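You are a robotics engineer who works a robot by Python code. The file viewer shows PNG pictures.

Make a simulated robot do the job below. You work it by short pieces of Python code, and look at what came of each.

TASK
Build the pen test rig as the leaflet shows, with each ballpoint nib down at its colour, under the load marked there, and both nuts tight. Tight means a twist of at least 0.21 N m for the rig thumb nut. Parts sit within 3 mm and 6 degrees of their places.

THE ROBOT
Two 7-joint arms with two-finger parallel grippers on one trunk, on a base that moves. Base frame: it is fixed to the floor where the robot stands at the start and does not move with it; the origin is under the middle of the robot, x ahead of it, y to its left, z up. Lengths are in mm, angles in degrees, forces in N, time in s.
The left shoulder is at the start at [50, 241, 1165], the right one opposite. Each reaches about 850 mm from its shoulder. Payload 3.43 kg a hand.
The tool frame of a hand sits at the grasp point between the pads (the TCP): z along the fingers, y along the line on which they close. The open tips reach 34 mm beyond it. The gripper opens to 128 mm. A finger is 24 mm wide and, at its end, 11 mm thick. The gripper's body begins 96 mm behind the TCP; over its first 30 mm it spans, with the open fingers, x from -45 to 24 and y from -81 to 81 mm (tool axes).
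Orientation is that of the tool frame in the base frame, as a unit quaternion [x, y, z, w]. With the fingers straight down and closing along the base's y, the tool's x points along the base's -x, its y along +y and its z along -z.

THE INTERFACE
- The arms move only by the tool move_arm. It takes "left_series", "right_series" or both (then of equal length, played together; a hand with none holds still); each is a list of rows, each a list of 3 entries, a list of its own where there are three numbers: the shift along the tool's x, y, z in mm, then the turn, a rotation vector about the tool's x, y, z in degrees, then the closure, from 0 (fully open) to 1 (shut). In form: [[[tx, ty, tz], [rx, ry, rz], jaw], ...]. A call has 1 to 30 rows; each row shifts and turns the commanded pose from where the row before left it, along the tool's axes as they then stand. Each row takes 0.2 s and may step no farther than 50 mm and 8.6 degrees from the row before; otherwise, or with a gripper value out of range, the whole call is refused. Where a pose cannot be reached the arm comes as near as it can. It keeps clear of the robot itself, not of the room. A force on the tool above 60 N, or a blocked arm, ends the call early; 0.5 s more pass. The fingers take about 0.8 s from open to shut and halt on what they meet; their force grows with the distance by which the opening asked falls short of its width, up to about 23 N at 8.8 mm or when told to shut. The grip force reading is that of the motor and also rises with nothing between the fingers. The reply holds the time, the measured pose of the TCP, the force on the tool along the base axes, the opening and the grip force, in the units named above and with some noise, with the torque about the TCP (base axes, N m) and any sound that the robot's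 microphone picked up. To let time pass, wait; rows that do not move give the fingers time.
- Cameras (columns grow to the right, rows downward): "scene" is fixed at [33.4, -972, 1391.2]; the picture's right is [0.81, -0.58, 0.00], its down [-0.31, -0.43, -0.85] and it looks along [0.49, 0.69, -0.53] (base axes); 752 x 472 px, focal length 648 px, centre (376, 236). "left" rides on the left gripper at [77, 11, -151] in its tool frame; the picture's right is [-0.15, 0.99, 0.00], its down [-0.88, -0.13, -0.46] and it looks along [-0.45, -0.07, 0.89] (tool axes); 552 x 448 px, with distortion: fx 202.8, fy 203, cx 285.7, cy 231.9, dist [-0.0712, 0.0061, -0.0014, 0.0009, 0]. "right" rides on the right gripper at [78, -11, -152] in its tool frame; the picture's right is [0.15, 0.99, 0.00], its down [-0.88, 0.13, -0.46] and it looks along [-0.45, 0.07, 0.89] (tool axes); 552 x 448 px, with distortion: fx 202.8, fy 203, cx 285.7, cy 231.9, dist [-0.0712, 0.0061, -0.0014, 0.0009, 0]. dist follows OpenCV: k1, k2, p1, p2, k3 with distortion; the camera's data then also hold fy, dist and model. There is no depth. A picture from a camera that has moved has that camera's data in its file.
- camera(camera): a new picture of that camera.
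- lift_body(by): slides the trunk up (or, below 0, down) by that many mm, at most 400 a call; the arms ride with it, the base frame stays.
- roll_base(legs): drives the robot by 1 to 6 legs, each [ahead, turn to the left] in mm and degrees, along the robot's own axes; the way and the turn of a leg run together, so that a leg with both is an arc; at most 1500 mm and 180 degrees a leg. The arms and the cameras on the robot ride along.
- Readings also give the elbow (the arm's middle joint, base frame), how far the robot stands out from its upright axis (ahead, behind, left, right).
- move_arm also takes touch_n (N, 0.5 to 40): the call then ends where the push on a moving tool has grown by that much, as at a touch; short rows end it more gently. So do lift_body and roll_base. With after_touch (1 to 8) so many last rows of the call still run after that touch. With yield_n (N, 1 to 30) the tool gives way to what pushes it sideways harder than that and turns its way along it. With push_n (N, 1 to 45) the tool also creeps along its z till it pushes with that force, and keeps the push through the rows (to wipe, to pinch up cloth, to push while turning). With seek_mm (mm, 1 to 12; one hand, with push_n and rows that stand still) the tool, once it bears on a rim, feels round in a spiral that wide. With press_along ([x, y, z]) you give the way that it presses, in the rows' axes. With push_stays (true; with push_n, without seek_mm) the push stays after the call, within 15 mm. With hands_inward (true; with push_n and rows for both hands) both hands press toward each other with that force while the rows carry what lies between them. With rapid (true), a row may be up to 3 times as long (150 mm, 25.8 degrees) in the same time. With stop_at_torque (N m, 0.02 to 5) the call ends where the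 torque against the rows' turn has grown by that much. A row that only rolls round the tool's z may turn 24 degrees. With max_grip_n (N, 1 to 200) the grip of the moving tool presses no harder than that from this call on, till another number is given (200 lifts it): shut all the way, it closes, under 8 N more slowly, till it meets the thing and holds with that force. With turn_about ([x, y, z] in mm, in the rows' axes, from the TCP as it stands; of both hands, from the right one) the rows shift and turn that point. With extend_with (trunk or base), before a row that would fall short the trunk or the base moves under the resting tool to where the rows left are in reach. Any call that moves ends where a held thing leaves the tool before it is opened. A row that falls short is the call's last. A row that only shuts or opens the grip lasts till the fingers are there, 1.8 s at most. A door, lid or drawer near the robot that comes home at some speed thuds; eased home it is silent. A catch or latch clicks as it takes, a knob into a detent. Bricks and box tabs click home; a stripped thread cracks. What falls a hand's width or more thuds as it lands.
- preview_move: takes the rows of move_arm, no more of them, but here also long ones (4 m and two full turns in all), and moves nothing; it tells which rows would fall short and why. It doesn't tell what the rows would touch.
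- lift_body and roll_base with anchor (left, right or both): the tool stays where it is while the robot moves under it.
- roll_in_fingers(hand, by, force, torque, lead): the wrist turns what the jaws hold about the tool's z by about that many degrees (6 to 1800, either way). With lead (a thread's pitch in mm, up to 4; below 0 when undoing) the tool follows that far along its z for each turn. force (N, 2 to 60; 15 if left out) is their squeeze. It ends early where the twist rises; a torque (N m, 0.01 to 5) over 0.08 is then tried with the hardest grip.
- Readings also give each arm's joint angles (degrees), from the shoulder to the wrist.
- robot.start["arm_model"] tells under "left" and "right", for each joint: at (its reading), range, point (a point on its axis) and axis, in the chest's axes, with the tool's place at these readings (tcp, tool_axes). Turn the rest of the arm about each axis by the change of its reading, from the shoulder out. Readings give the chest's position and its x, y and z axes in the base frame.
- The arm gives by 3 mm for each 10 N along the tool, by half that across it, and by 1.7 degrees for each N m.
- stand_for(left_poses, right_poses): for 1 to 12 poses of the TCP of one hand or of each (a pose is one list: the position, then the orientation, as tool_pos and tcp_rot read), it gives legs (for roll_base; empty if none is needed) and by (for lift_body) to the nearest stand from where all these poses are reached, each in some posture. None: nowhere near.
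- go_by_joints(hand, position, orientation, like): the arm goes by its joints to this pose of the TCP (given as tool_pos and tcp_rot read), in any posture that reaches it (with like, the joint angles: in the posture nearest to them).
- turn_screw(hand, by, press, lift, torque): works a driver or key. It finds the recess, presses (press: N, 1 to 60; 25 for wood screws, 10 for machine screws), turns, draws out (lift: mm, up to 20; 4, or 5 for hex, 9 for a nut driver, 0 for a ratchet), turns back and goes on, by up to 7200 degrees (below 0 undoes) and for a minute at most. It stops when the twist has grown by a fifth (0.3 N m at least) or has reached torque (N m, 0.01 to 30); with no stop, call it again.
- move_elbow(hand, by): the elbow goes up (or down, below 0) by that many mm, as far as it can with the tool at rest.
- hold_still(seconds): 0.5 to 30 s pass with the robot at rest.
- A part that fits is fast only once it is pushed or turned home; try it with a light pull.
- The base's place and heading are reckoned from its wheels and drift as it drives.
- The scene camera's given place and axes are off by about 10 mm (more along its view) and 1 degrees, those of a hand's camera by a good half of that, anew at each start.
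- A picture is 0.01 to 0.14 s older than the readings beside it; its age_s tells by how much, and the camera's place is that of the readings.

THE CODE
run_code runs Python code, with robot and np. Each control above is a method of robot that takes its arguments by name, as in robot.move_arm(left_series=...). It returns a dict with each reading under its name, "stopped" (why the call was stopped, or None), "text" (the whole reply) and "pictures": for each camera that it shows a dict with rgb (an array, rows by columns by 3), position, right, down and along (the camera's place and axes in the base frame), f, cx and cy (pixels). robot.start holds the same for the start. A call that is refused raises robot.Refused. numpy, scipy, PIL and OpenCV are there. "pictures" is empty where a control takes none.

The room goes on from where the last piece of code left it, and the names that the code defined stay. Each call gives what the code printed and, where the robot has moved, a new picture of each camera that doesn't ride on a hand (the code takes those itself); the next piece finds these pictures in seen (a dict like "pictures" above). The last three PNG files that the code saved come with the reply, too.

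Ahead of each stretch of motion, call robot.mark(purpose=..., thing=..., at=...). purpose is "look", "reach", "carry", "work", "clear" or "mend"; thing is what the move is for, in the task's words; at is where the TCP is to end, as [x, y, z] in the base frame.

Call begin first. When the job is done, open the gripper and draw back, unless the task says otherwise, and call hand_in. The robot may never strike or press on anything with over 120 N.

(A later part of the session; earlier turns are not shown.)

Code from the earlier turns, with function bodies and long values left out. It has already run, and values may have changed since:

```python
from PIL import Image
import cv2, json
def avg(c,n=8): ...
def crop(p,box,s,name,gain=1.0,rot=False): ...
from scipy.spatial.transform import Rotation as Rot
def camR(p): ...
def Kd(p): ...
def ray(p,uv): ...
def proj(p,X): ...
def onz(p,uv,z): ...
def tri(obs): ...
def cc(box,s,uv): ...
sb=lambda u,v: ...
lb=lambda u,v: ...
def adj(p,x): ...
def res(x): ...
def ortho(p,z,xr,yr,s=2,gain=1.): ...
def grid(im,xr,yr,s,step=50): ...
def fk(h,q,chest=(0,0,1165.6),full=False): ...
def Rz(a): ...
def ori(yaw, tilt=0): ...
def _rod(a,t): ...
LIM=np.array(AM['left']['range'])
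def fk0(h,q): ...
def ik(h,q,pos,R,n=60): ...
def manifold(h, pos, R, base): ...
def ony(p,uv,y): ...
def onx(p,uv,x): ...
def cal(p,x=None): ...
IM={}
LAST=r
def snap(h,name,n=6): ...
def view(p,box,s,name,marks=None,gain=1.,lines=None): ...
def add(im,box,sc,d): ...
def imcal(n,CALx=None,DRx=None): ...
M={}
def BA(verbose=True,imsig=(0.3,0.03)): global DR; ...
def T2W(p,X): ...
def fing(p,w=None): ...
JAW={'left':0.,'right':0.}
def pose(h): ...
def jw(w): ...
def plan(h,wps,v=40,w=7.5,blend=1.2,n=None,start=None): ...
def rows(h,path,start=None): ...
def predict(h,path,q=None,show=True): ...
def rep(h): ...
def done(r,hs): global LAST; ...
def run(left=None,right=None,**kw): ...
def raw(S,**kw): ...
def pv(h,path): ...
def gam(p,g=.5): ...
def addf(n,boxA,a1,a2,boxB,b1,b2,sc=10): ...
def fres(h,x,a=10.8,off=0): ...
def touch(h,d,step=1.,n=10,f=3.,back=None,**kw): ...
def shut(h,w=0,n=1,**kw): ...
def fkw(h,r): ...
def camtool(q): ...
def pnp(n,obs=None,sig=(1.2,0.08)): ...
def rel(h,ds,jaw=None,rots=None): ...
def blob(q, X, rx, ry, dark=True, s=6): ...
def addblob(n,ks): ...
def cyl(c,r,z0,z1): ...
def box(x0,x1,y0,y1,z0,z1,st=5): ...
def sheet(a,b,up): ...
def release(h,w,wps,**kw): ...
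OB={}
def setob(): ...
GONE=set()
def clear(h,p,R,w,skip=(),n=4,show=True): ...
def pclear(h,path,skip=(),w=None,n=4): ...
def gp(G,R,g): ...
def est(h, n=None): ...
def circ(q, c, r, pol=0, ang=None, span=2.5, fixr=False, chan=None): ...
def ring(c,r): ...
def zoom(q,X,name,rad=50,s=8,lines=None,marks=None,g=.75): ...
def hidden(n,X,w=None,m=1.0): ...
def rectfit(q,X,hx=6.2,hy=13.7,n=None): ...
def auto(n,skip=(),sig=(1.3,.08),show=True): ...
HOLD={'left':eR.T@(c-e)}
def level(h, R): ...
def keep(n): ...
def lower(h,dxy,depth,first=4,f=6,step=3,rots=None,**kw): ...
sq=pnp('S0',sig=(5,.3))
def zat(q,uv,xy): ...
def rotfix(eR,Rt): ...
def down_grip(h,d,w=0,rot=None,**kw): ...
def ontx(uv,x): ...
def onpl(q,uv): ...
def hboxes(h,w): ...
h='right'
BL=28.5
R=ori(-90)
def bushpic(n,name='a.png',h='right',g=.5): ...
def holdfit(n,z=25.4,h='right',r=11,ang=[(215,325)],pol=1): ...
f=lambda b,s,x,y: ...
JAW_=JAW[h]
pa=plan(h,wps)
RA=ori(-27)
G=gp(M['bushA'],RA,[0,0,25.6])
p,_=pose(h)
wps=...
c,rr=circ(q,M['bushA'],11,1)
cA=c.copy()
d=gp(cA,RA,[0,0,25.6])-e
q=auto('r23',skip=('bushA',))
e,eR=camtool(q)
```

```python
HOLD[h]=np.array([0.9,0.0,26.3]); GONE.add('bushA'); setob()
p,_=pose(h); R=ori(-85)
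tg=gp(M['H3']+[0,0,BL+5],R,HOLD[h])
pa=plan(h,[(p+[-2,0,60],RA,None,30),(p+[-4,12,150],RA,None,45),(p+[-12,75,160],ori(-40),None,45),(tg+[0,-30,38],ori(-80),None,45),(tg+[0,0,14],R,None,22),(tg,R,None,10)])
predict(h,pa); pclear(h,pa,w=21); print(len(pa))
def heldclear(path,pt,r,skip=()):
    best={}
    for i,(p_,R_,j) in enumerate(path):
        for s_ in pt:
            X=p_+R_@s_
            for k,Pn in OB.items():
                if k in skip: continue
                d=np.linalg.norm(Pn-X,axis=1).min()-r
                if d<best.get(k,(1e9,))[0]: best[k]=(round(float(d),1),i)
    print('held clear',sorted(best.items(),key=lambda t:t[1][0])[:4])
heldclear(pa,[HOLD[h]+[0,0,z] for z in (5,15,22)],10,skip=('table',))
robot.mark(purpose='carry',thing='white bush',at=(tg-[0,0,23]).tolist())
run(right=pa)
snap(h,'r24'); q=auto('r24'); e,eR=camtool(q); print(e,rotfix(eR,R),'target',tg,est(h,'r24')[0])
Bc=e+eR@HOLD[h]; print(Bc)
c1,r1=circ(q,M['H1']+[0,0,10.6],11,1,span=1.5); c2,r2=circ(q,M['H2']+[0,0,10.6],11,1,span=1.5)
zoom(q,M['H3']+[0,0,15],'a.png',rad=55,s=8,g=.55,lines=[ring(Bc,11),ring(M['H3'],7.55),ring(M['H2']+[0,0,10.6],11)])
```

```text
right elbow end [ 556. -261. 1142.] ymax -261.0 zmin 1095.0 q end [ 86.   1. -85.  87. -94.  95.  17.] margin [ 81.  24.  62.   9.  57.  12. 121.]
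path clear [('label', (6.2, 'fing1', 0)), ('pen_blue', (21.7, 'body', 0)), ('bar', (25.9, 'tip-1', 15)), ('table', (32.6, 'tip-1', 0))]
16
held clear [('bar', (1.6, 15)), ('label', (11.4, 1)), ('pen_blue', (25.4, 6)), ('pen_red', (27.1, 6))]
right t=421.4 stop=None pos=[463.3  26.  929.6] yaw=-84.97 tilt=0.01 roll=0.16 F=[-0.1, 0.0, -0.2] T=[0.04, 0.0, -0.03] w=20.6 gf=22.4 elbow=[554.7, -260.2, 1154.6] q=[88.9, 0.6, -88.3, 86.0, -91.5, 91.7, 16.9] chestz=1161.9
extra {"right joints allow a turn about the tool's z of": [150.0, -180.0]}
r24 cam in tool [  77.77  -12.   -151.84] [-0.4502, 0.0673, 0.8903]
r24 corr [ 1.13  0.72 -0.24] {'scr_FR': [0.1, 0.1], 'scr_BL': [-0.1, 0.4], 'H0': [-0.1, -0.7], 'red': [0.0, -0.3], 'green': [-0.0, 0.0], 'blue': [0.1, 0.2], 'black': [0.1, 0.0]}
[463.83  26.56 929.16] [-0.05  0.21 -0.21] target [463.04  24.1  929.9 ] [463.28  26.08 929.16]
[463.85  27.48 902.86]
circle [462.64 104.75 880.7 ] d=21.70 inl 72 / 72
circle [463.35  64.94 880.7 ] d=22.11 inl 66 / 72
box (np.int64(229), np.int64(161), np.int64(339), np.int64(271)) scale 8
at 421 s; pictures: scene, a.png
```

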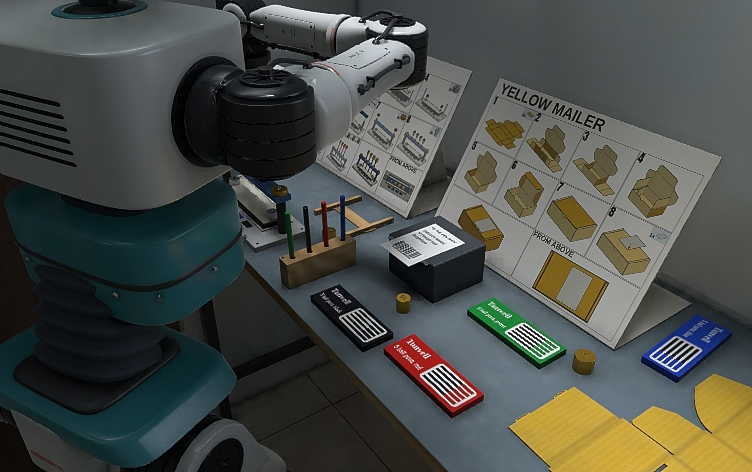

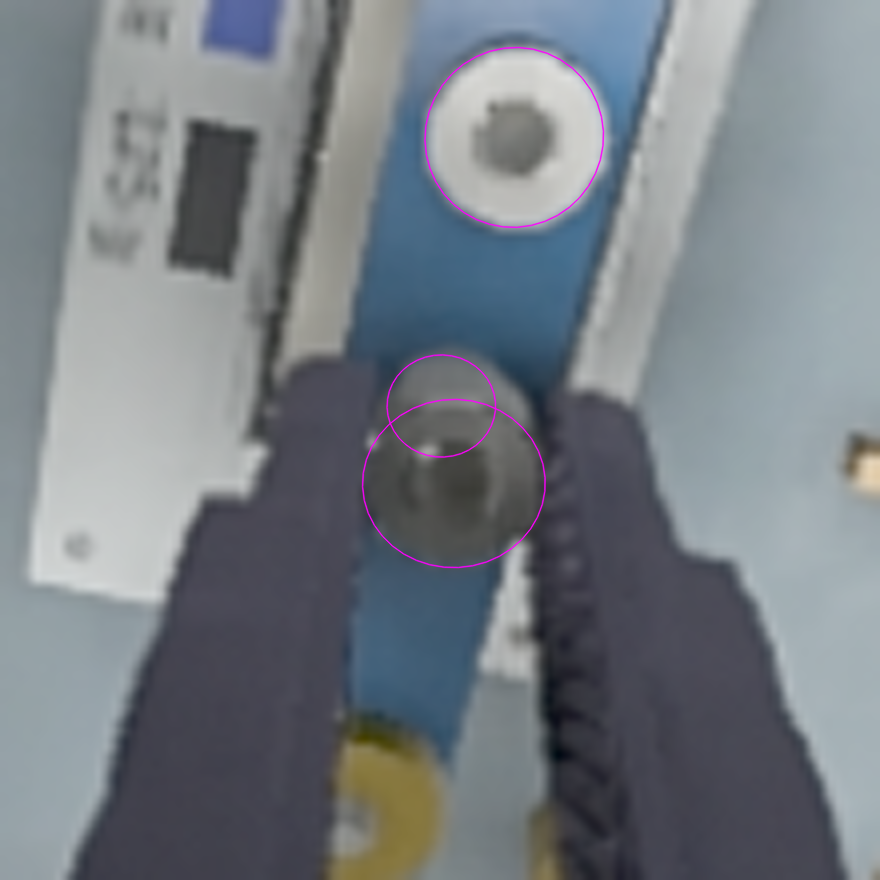

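```python
r=lower(h,(-0.6,-2.5),24,first=1.5,f=5,step=3,rots=[rotfix(eR,R)])
print(est(h)[0])
```

```text
right t=423.8 stop=stopped in row 9 (right hand): the force on the tool changed by as much as was asked; the commanded pose now lies on the row's line, as far along as the tool got pos=[464.8  24.9 907.6] yaw=-85.54 tilt=0.40 roll=-0.10 F=[-0.5, -0.1, 1.2] T=[0.05, 0.0, -0.04] w=20.6 gf=23.3 elbow=[557.8, -261.6, 1145.6] q=[87.0, 0.8, -90.0, 86.0, -92.8, 90.1, 17.2] chestz=1161.9
extra {"right joints allow a turn about the tool's z of": [150.0, -180.0], 'stopped in row 9 (right hand)': "the force on the tool changed by as much as was asked; the commanded pose now lies on the row's line, as far along as the tool got"}
[464.09  24.29 907.47]
at 424 s; pictures: scene
```

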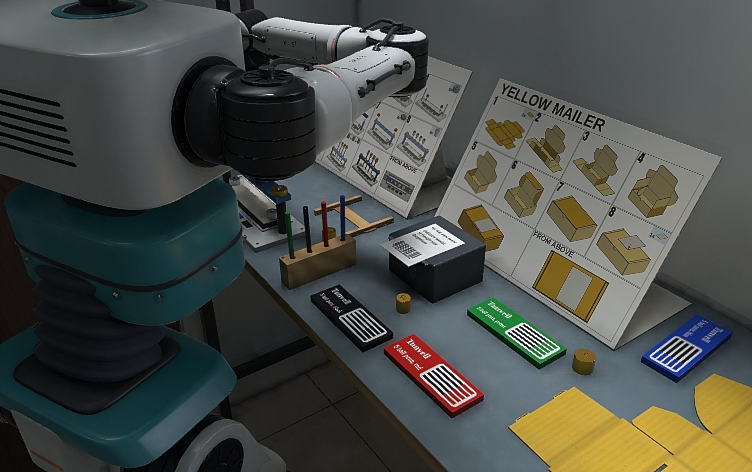

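```python
GONE.add('H3')
print(LAST['text'])
RDq=Rot.from_matrix(ori(90)).as_quat().tolist()
GD=gp(M['bushD'],ori(90),[0,0,25.6])
print(robot.stand_for(left_poses=[GD.tolist()+RDq,(GD+[0,0,60]).tolist()+RDq]))
for yaw in range(60,121,10):
    print(yaw,clear('left',GD,ori(yaw),34,skip=('bushD','table'),show=False),clear('left',GD+[0,0,60],ori(yaw),34,skip=('bushD','table'),show=False,n=2))
print(LIM)
pl=avg('left',3); Image.fromarray(cv2.resize(gam(pl,.6)['rgb'].astype(np.uint8),None,fx=2,fy=2,interpolation=cv2.INTER_CUBIC)).save('a.png')
pr=avg('right',3); Image.fromarray(cv2.resize(gam(pr,.6)['rgb'].astype(np.uint8),None,fx=2,fy=2,interpolation=cv2.INTER_CUBIC)).save('b.png')
```

```text
time: 423.8
left_tool_pos: [540.7, 249.3, 1078.8]
left_tcp_rot: [-0.258, 0.966, -0.003, -0.002]
left_wrist_force: [0.2, 0.2, -0.2]
left_wrist_torque: [0.0, -0.02, 0.01]
left_grip_width: 39.9
left_gripper_force: 0.1
left_joint angles: [121.8, 25.5, -122.8, 60.6, 123.4, -90.1, 30.1]
left_elbow: [241.7, 235.8, 1305.5]
right_tool_pos: [464.8, 24.9, 907.6]
right_tcp_rot: [0.679, 0.734, -0.003, 0.002]
right_wrist_force: [-0.5, -0.1, 1.2]
right_wrist_torque: [0.05, 0.0, -0.04]
right_grip_width: 20.6
right_gripper_force: 23.3
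right_joint angles: [87.0, 0.8, -90.0, 86.0, -92.8, 90.1, 17.2]
right_elbow: [557.8, -261.6, 1145.6]
right joints allow a turn about the tool's z of: [150.0, -180.0]
trunk travel left (down, up): [-333.0, 68.0]
robot x, y, heading: [134.9, -217.4, 26.4]
stands out: [621.0, 280.0, 433.0, 294.0]
chest position: [133.4, -219.8, 1161.9]
chest axes: [[0.8946, 0.4468, 0.0], [-0.4468, 0.8946, 0.0], [0.0, 0.0, 1.0]]
stopped in row 9 (right hand): the force on the tool changed by as much as was asked; the commanded pose now lies on the row's line, as far along as the tool got
{'stopped': None, 'text': 'legs: [[0.0, 26.6], [167.7, 0.0], [0.0, -56.6]]\nby: 0.0', 'legs': [[0.0, 26.6], [167.7, 0.0], [0.0, -56.6]], 'by': 0.0, 'pictures': {}}
60 [('wall', (0.0, 'body')), ('leaflet', (0.0, 'fing-1')), ('nutLp', (189.6, 'cam')), ('bar', (191.2, 'cam'))] [('wall', (0.0, 'body')), ('leaflet', (0.0, 'fing-1'))]
70 [('wall', (0.0, 'body')), ('leaflet', (0.0, 'body')), ('nutLp', (199.2, 'cam')), ('bar', (199.6, 'body'))] [('wall', (0.0, 'body')), ('leaflet', (0.0, 'body'))]
80 [('wall', (0.0, 'back')), ('leaflet', (0.0, 'body')), ('bar', (192.2, 'body')), ('nutLp', (196.0, 'body'))] [('wall', (0.0, 'back')), ('leaflet', (0.0, 'body'))]
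90 [('leaflet', (0.0, 'back')), ('wall', (5.7, 'wrist')), ('bar', (188.0, 'body')), ('nutLp', (191.3, 'body'))] [('leaflet', (0.6, 'body')), ('wall', (5.7, 'wrist'))]
100 [('wall', (0.0, 'wrist')), ('leaflet', (5.0, 'back')), ('bar', (187.3, 'body')), ('nutLp', (190.2, 'body'))] [('wall', (0.0, 'wrist')), ('leaflet', (10.4, 'back'))]
110 [('wall', (0.0, 'body')), ('leaflet', (7.4, 'tip1')), ('bar', (190.0, 'body')), ('nutLp', (192.6, 'body'))] [('wall', (0.0, 'body')), ('leaflet', (14.3, 'tip1'))]
120 [('wall', (0.0, 'body')), ('leaflet', (2.2, 'cam')), ('bar', (188.8, 'body')), ('nutLp', (192.3, 'body'))] [('wall', (0.0, 'body')), ('leaflet', (11.1, 'tip1'))]
[[ -66.  170.]
 [ -23.  147.]
 [-147.  147.]
 [   2.  144.]
 [-164.  164.]
 [-115.  115.]
 [-172.  172.]]
at 424 s; pictures: scene, a.png, b.png
```

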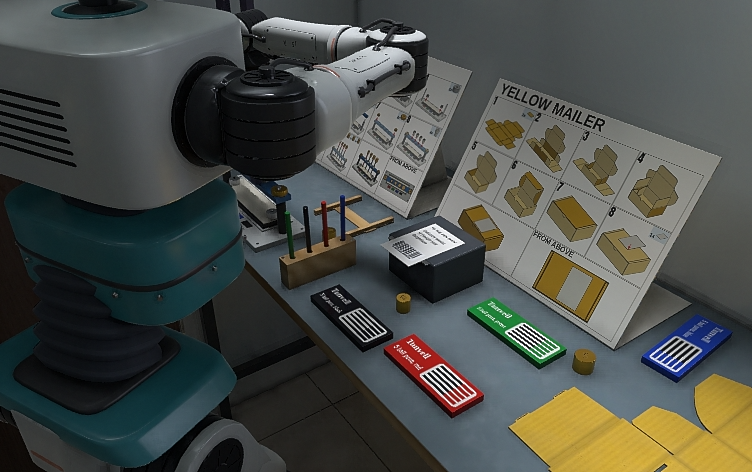

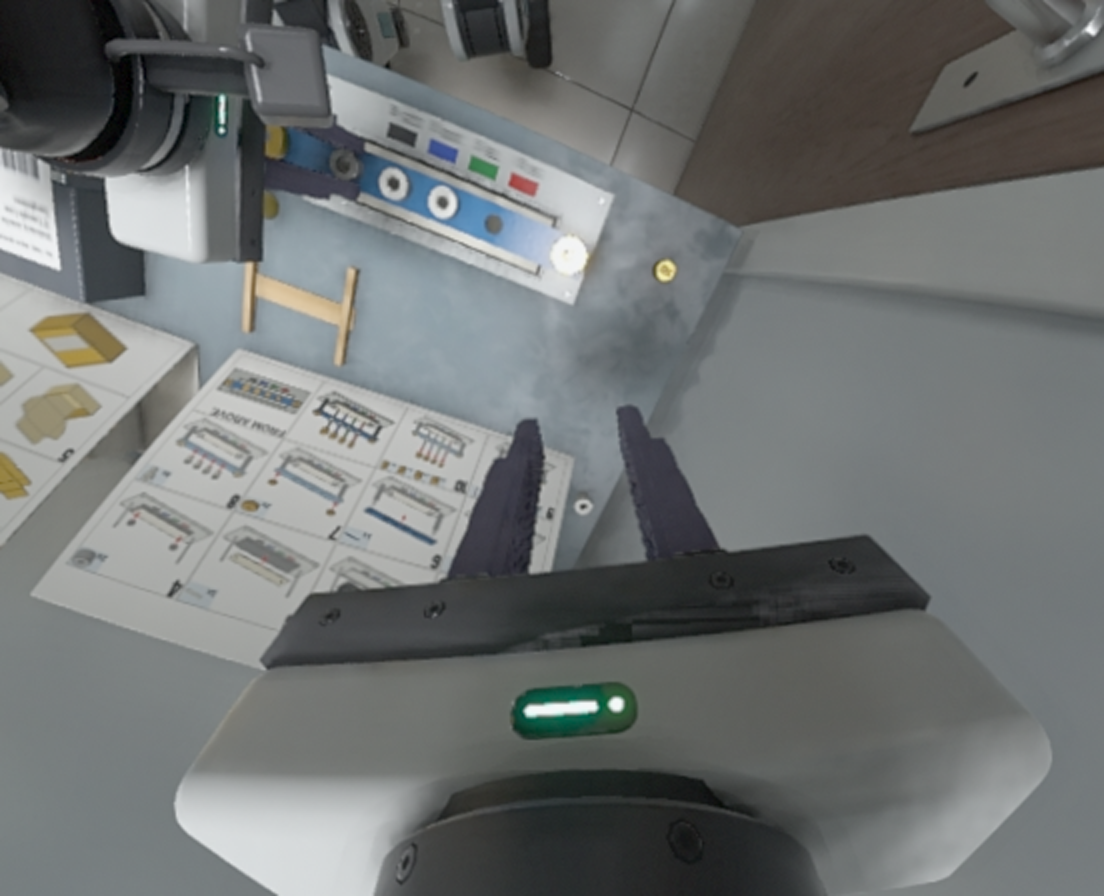

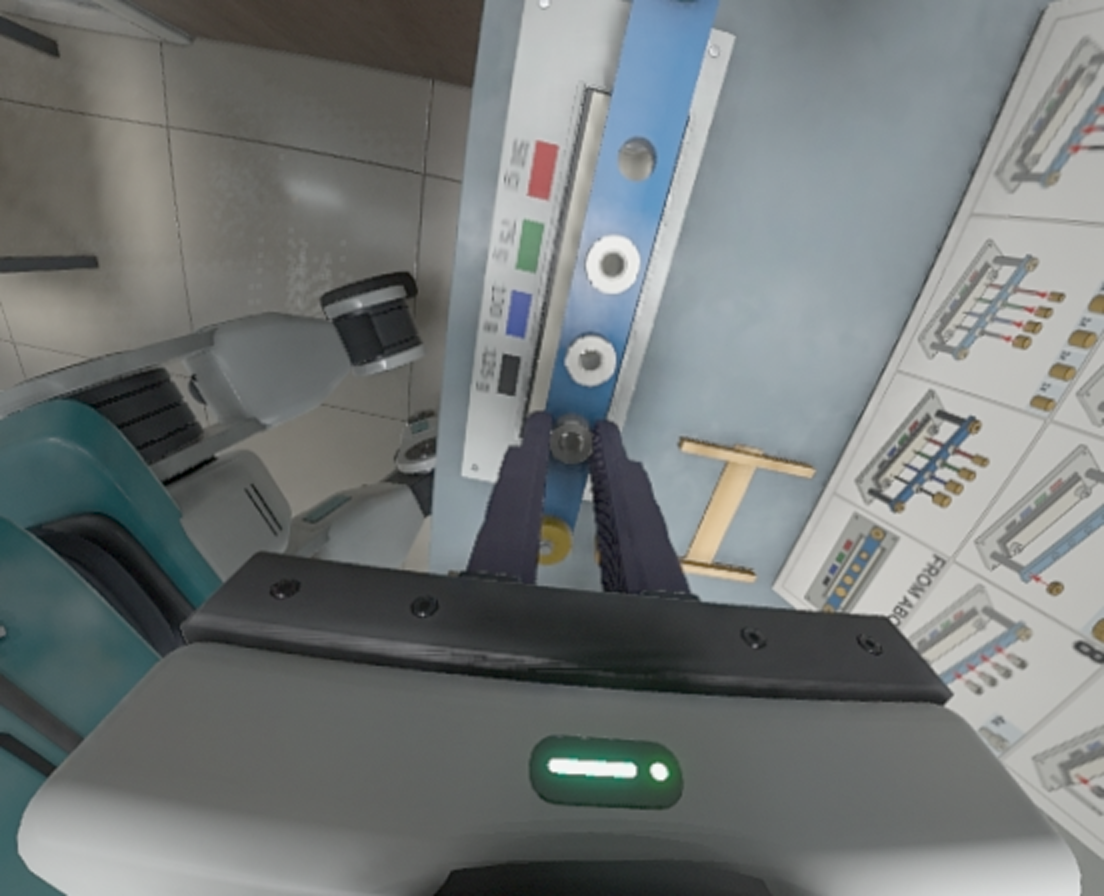

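```python
snap('left','l46'); ql=auto('l46')
pR,RR=est('right')[0],pose('right')[1]
def edges(b):
    b=np.array(b,float); L=[]
    for ax in range(3):
        o=[i for i in range(3) if i!=ax]
        for i in (0,1):
            for j in (0,1):
                P=np.zeros((12,3)); P[:,ax]=np.linspace(*b[ax],12); P[:,o[0]]=b[o[0],i]; P[:,o[1]]=b[o[1],j]; L.append(P)
    return L
Ls=[]
for bn in ('body','back','cam'):
    Ls+=[pR+L@RR.T for L in edges(hboxes('right',21)[bn])]
for z in (-170,-200): Ls.append(pR+np.array([[45*np.cos(a),45*np.sin(a),z] for a in np.linspace(0,2*np.pi,50)])@RR.T)
view(gam(ql,.6),(0,0,200,160),6,'a.png',lines=Ls)
view(gam(ql,.6),(0,0,200,160),6,'b.png')
# own body outline in tool frame, on the plane x=24
e_,R_=camtool(ql)
for nm,uv in dict(railL=(265/2,667/2),railL2=(300/2,597/2),railR2=(867/2,536/2),railR=(930/2,602/2),bodyL=(176/2,800/2),bodyR=(1052/2,750/2),bodyL0=(262/2,672/2),bodyR0=(930/2,615/2)).items():
    d=R_.T@np.ravel(ray(ql,np.array(uv)) if not isinstance(ray(ql,np.array(uv)),tuple) else ray(ql,np.array(uv))[1]); c_=R_.T@(ql['position']-e_)
    print(nm,[ (c_+d*(x-c_[0])/d[0]).round(0).tolist() for x in (18,24,30)])
```

```text
l46 cam in tool [  77.04   11.17 -150.94] [-0.4528, -0.0661, 0.8892]
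l46 corr [-1.02  0.74 -0.19] {'H0': [0.2, -0.0], 'wL': [-0.0, -0.1], 'red': [0.1, -0.0], 'green': [-0.0, 0.0], 'blue': [-0.1, -0.0], 'black': [-0.0, 0.1]}
railL [[18.0, -65.0, -113.0], [24.0, -59.0, -118.0], [30.0, -52.0, -123.0]]
railL2 [[18.0, -70.0, -93.0], [24.0, -63.0, -99.0], [30.0, -55.0, -106.0]]
railR2 [[18.0, 67.0, -92.0], [24.0, 62.0, -99.0], [30.0, 56.0, -105.0]]
railR [[18.0, 67.0, -112.0], [24.0, 61.0, -117.0], [30.0, 56.0, -122.0]]
bodyL [[18.0, -65.0, -139.0], [24.0, -58.0, -141.0], [30.0, -51.0, -144.0]]
bodyR [[18.0, 64.0, -140.0], [24.0, 59.0, -142.0], [30.0, 54.0, -144.0]]
bodyL0 [[18.0, -65.0, -114.0], [24.0, -58.0, -119.0], [30.0, -52.0, -124.0]]
bodyR0 [[18.0, 65.0, -115.0], [24.0, 60.0, -120.0], [30.0, 54.0, -124.0]]
at 424 s; pictures: a.png, b.png
```

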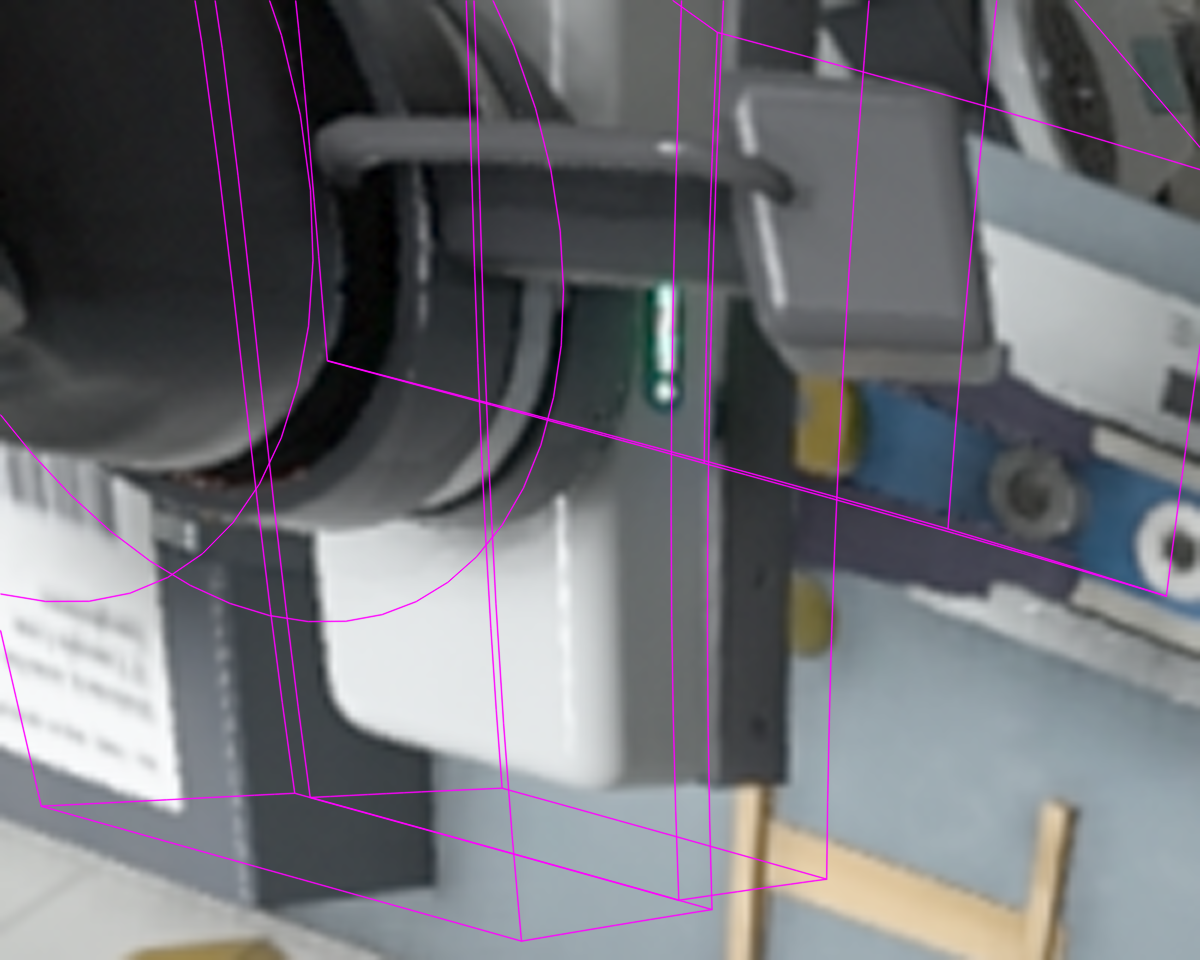

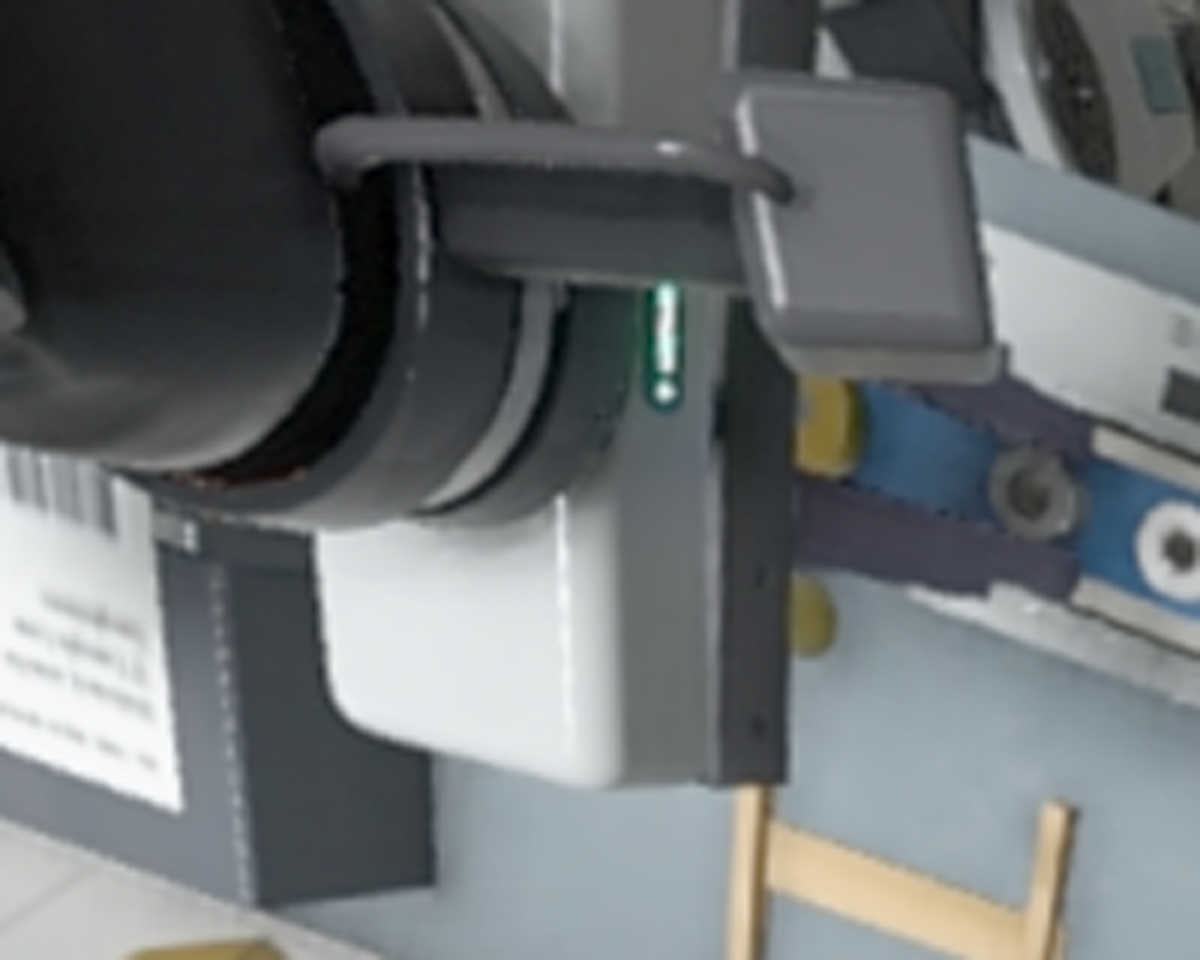

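```python
def ontool(q,uv,pT,RT,ax,val):
    r_=ray(q,np.array(uv,float)); d=RT.T@np.ravel(r_); c_=RT.T@(q['position']-pT); return (c_+d*(val-c_[ax])/d[ax]).round(0)
for nm,uv in dict(backcorner=(335/6,715/6),backmid=(315/6,535/6),front=(612/6,785/6),wrist1=(420/6,520/6)).items(): print(nm,ontool(ql,uv,pR,RR,2,-145))
q17=auto('r17')
LE=np.array([[674+149*t,302+5.6*t,780+259*t] for t in np.linspace(0,1,20)])
TE=np.array([[x,364,779.7] for x in np.linspace(376,900,30)])
WL=[np.array([[414,392,z] for z in np.linspace(700,1150,20)]),np.array([[414,376,z] for z in np.linspace(700,1150,20)]),np.array([[x,392,779.7] for x in np.linspace(414,900,20)])]
view(gam(ql,.7),(240,60,480,300),5,'a.png',lines=[LE,TE]+WL)
view(gam(q17,.7),(400,0,552,120),8,'b.png',lines=[LE,TE]+WL)
q24=auto('r24'); 
for n in IM:
    if n[0] in 'lrLR':
        qq=imcal(n); u=proj(qq,LE); vis=~hidden(n,LE) if 'hand' in IM[n] else None
        if vis is not None and vis[10:16].all(): print(n,qq['position'].round(0),u[13].round(0),end='; ')
```

```text
Traceback (most recent call last):
  File "code117", line 3, in <module>
    for nm,uv in dict(backcorner=(335/6,715/6),backmid=(315/6,535/6),front=(612/6,785/6),wrist1=(420/6,520/6)).items(): print(nm,ontool(ql,uv,pR,RR,2,-145))
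                                                                                                                                 ~~~~~~^^^^^^^^^^^^^^^^^^^^
  File "code117", line 2, in ontool
    r_=ray(q,np.array(uv,float)); d=RT.T@np.ravel(r_); c_=RT.T@(q['position']-pT); return (c_+d*(val-c_[ax])/d[ax]).round(0)
                                    ~~~~^~~~~~~~~~~~~
ValueError: matmul: Input operand 1 has a mismatch in its core dimension 0, with gufunc signature (n?,k),(k,m?)->(n?,m?) (size 6 is different from 3)
at 424 s; pictures: none, as the robot has not moved
```

```python
def ontool(q,uv,pT,RT,ax,val):
    o_,d=ray(q,np.array(uv,float)); d=RT.T@np.ravel(d); c_=RT.T@(q['position']-pT); return (c_+d*(val-c_[ax])/d[ax]).round(0)
for nm,uv in dict(backcorner=(335/6,715/6),backmid=(315/6,535/6),front=(612/6,785/6),wrist1=(420/6,520/6)).items(): print(nm,ontool(ql,uv,pR,RR,2,-145))
q17=auto('r17')
LE=np.array([[674+149*t,302+5.6*t,780+259*t] for t in np.linspace(0,1,20)])
TE=np.array([[x,364,779.7] for x in np.linspace(376,900,30)])
WL=[np.array([[414,392,z] for z in np.linspace(700,1150,20)]),np.array([[414,376,z] for z in np.linspace(700,1150,20)]),np.array([[x,392,779.7] for x in np.linspace(414,900,20)])]
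view(gam(ql,.7),(240,60,480,300),5,'a.png',lines=[LE,TE]+WL)
view(gam(q17,.7),(400,0,552,120),8,'b.png',lines=[LE,TE]+WL)
for n in IM:
    if n[0] in 'lr' and 'hand' in IM[n]:
        qq=imcal(n); u=proj(qq,LE); vis=~hidden(n,LE)
        if vis[10:16].all(): print(n,qq['position'].round(0),u[13].round(0),end='; ')
```

```text
backcorner [ -17.   62. -145.]
backmid [ -17.   37. -145.]
front [  29.   61. -145.]
wrist1 [   0.   31. -145.]
r17 corr [-0.09 -0.27 -0.12] {'bushD': [-0.1, 0.0], 'scr_FL': [-0.1, -0.1], 'scr_BL': [0.4, -0.2], 'red': [-0.1, 0.1], 'green': [0.1, 0.3]}
code12:23: RuntimeWarning: invalid value encountered in cast
  cv2.polylines(a,[(f(proj(p,L))*16).round().astype(np.int32)],False,(255,0,255),1,cv2.LINE_AA,4)
at 424 s; pictures: a.png, b.png
```

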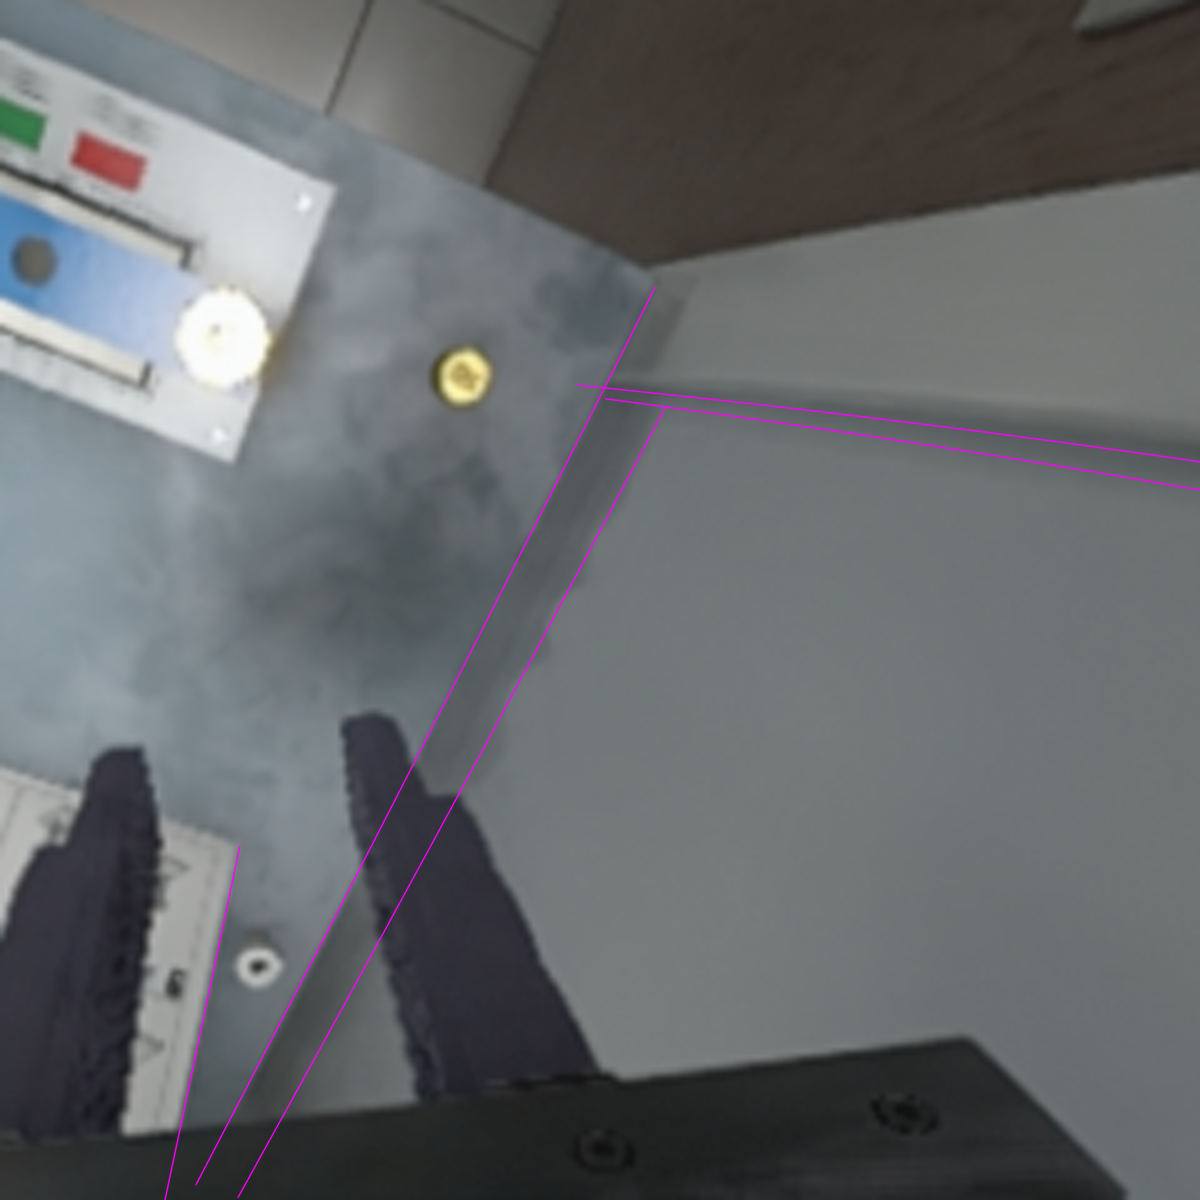

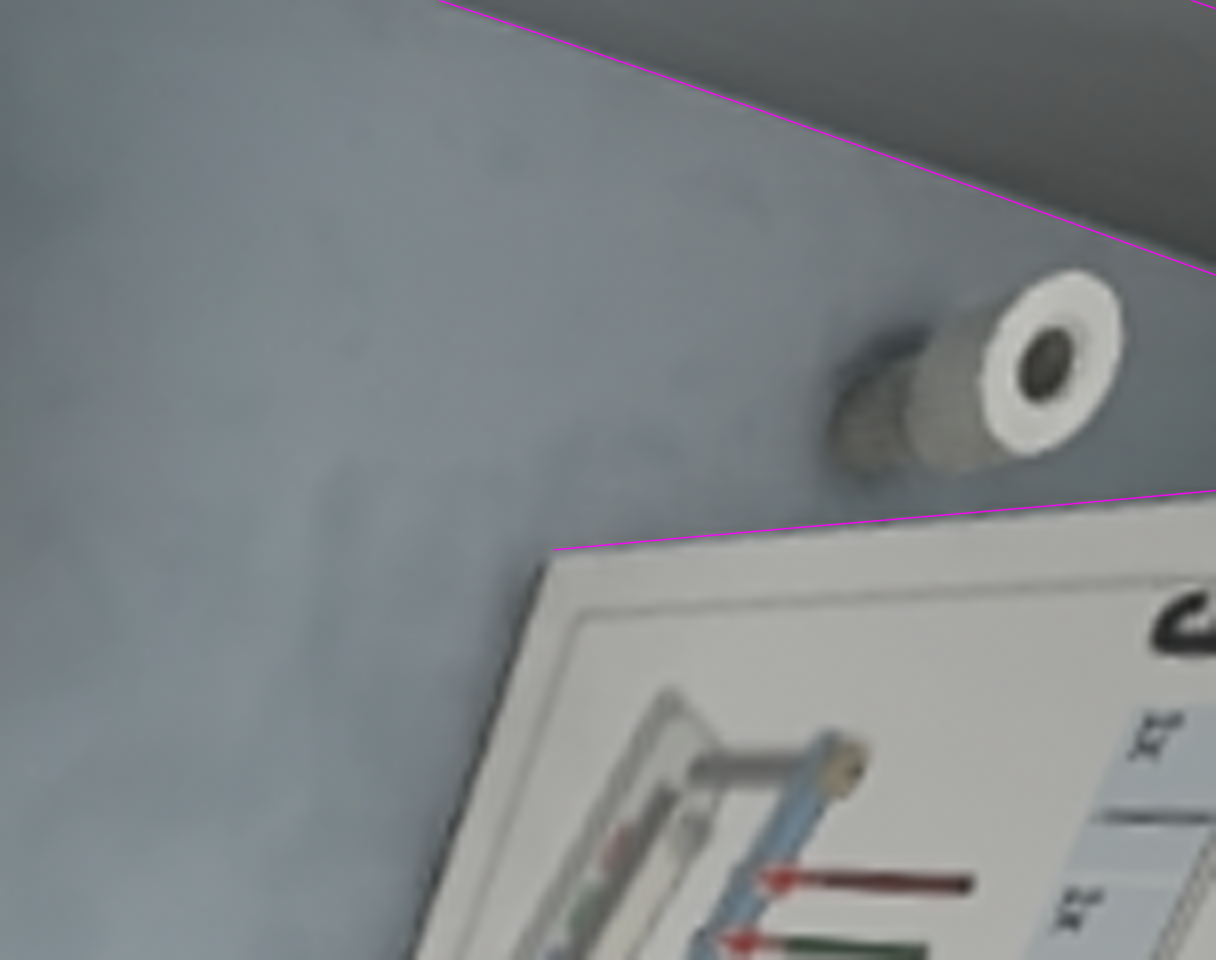

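```python
S=avg('scene',6); sq2=dict(sq); sq2['rgb']=S['rgb']
circF=lambda r,z:np.array([[134.9+r*np.cos(a),-217.4+r*np.sin(a),z] for a in np.linspace(-2,2.2,80)])
view(gam(sq2,.4),(0,200,440,472),3,'a.png',lines=[circF(400,0)])
for uv in [(240,432),(237,385),(330,362),(205,470)]: print(uv,onz(sq2,uv,0).round(0))
for uv in [(186,160),(186,140),(212,232)]: print('r24',uv,onz(q24,uv,80).round(0),onz(q24,uv,0).round(0))
view(gam(sq2,.6),(220,0,440,130),5,'b.png')
q22=imcal('r22'); view(gam(q22,.5),(0,0,400,230),3,'c.png',lines=[circF(400,0)])
```

```text
(240, 432) [422. 271.   0.]
(237, 385) [491. 446.   0.]
(330, 362) [776. 373.   0.]
(205, 470) [293. 205.   0.]
Traceback (most recent call last):
  File "code119", line 5, in <module>
    for uv in [(186,160),(186,140),(212,232)]: print('r24',uv,onz(q24,uv,80).round(0),onz(q24,uv,0).round(0))
                                                                  ^^^
NameError: name 'q24' is not defined
at 424 s; pictures: a.png
```

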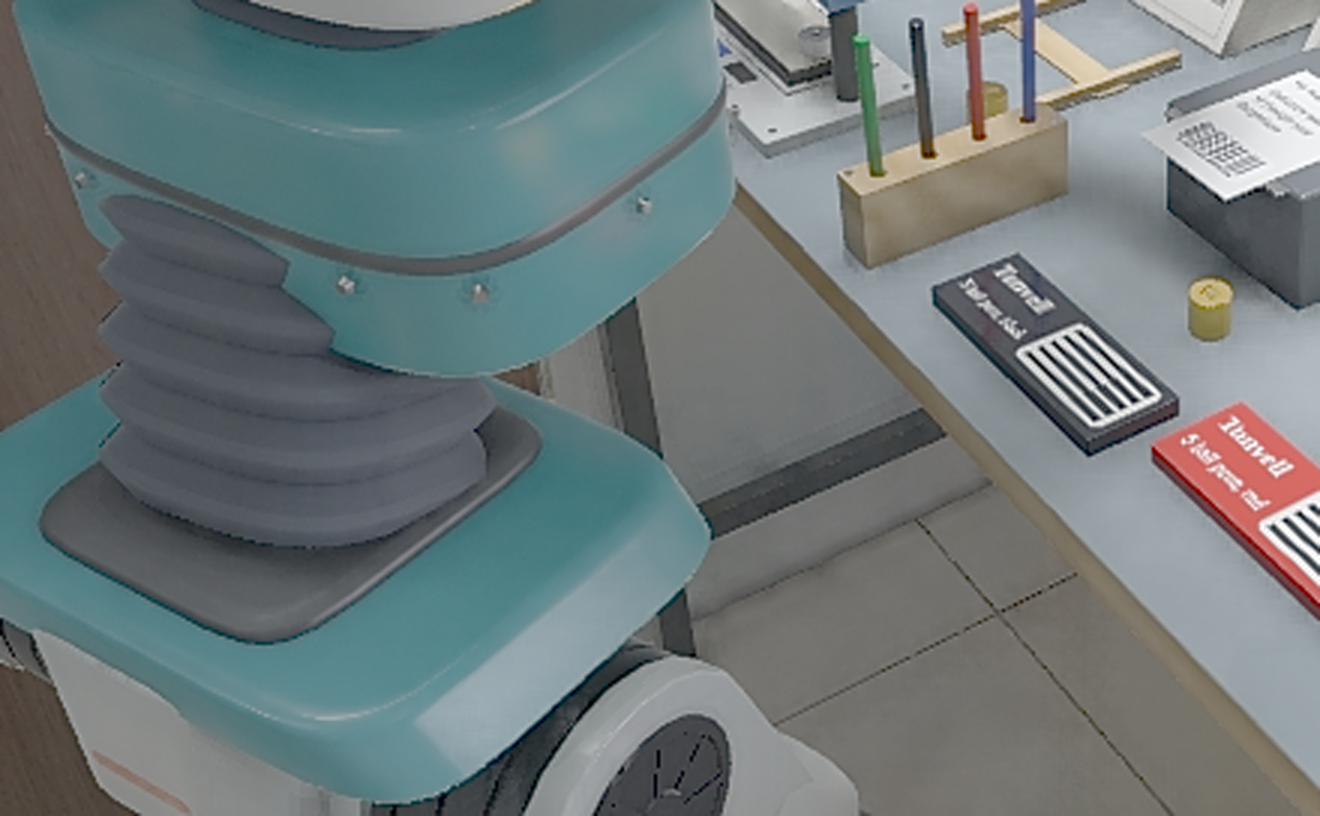

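```python
p,Rn=pose('right'); h='right'; R=ori(-90)
PK=np.array([605,-565,950.])
wps=[(p+[0,0,35],Rn,36,25),(p+[12,-50,88],R,40,45),(np.array([530,-260,1000.]),R,44,48),(PK,R,46,45)]
robot.mark(purpose='clear',thing='white bush',at=PK.tolist())
JAW_=JAW[h]; JAW[h]=jw(34); pa=plan(h,wps); JAW[h]=JAW_; pclear(h,pa,skip=('bar',))
release(h,34,wps)
snap(h,'r25'); q=imcal('r25')
zoom(q,M['wD'],'a.png',rad=30,s=14,g=.7)
Image.fromarray(gam(q,.75)['rgb'].astype(np.uint8)).save('b.png')
snap('left','l47'); ql=auto('l47')
for k in ('H1','H2','H3'): circ(ql,M[k]+[0,0,10.6],11,1,span=1.5)
zoom(ql,M['H2'],'c.png',rad=70,s=7,g=.9)
```

```text
path clear [('nutRp', (38.4, 'tip-1', 0)), ('postRp', (48.8, 'tip-1', 0)), ('spR', (50.3, 'tip-1', 0)), ('pen_red', (52.3, 'tip-1', 6))]
right elbow end [ 346. -718. 1173.] ymax -260.0 zmin 1151.0 q end [ 84. 109. -81. 117. -87.  92. -56.] margin [ 76.  24.  58.  11.  72.  14. 116.]
right t=428.6 stop=None pos=[ 606.5 -568.4  946.1] yaw=-89.68 tilt=-0.49 roll=-0.16 F=[0.1, -0.1, 0.4] T=[-0.03, -0.01, -0.02] w=45.6 gf=0.1 elbow=[343.8, -719.8, 1173.4] q=[84.2, 109.3, -82.0, 115.9, -86.7, 91.2, -57.1] chestz=1162.2
extra {"right joints allow a turn about the tool's z of": [220.0, -110.0]}
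r25 cam in tool [  77.76  -11.1  -153.01] [-0.4517, 0.0683, 0.8896]
box (np.int64(274), np.int64(178), np.int64(334), np.int64(238)) scale 14
l47 cam in tool [  77.04   11.17 -150.94] [-0.4528, -0.0661, 0.8892]
l47 corr [-0.96  0.83 -0.27] {'bushD': [0.0, -0.1], 'scr_FR': [-0.0, -0.1], 'H0': [0.2, -0.0], 'red': [0.1, -0.0], 'green': [-0.1, 0.0], 'blue': [-0.1, 0.0], 'black': [-0.0, 0.1]}
circle [462.33 104.4  880.7 ] d=22.81 inl 70 / 72
circle [463.04  64.84 880.7 ] d=22.56 inl 71 / 72
circle [463.31  24.53 880.7 ] d=22.60 inl 68 / 72
box (np.int64(129), np.int64(23), np.int64(269), np.int64(163)) scale 7
at 429 s; pictures: scene, a.png, b.png, c.png
```

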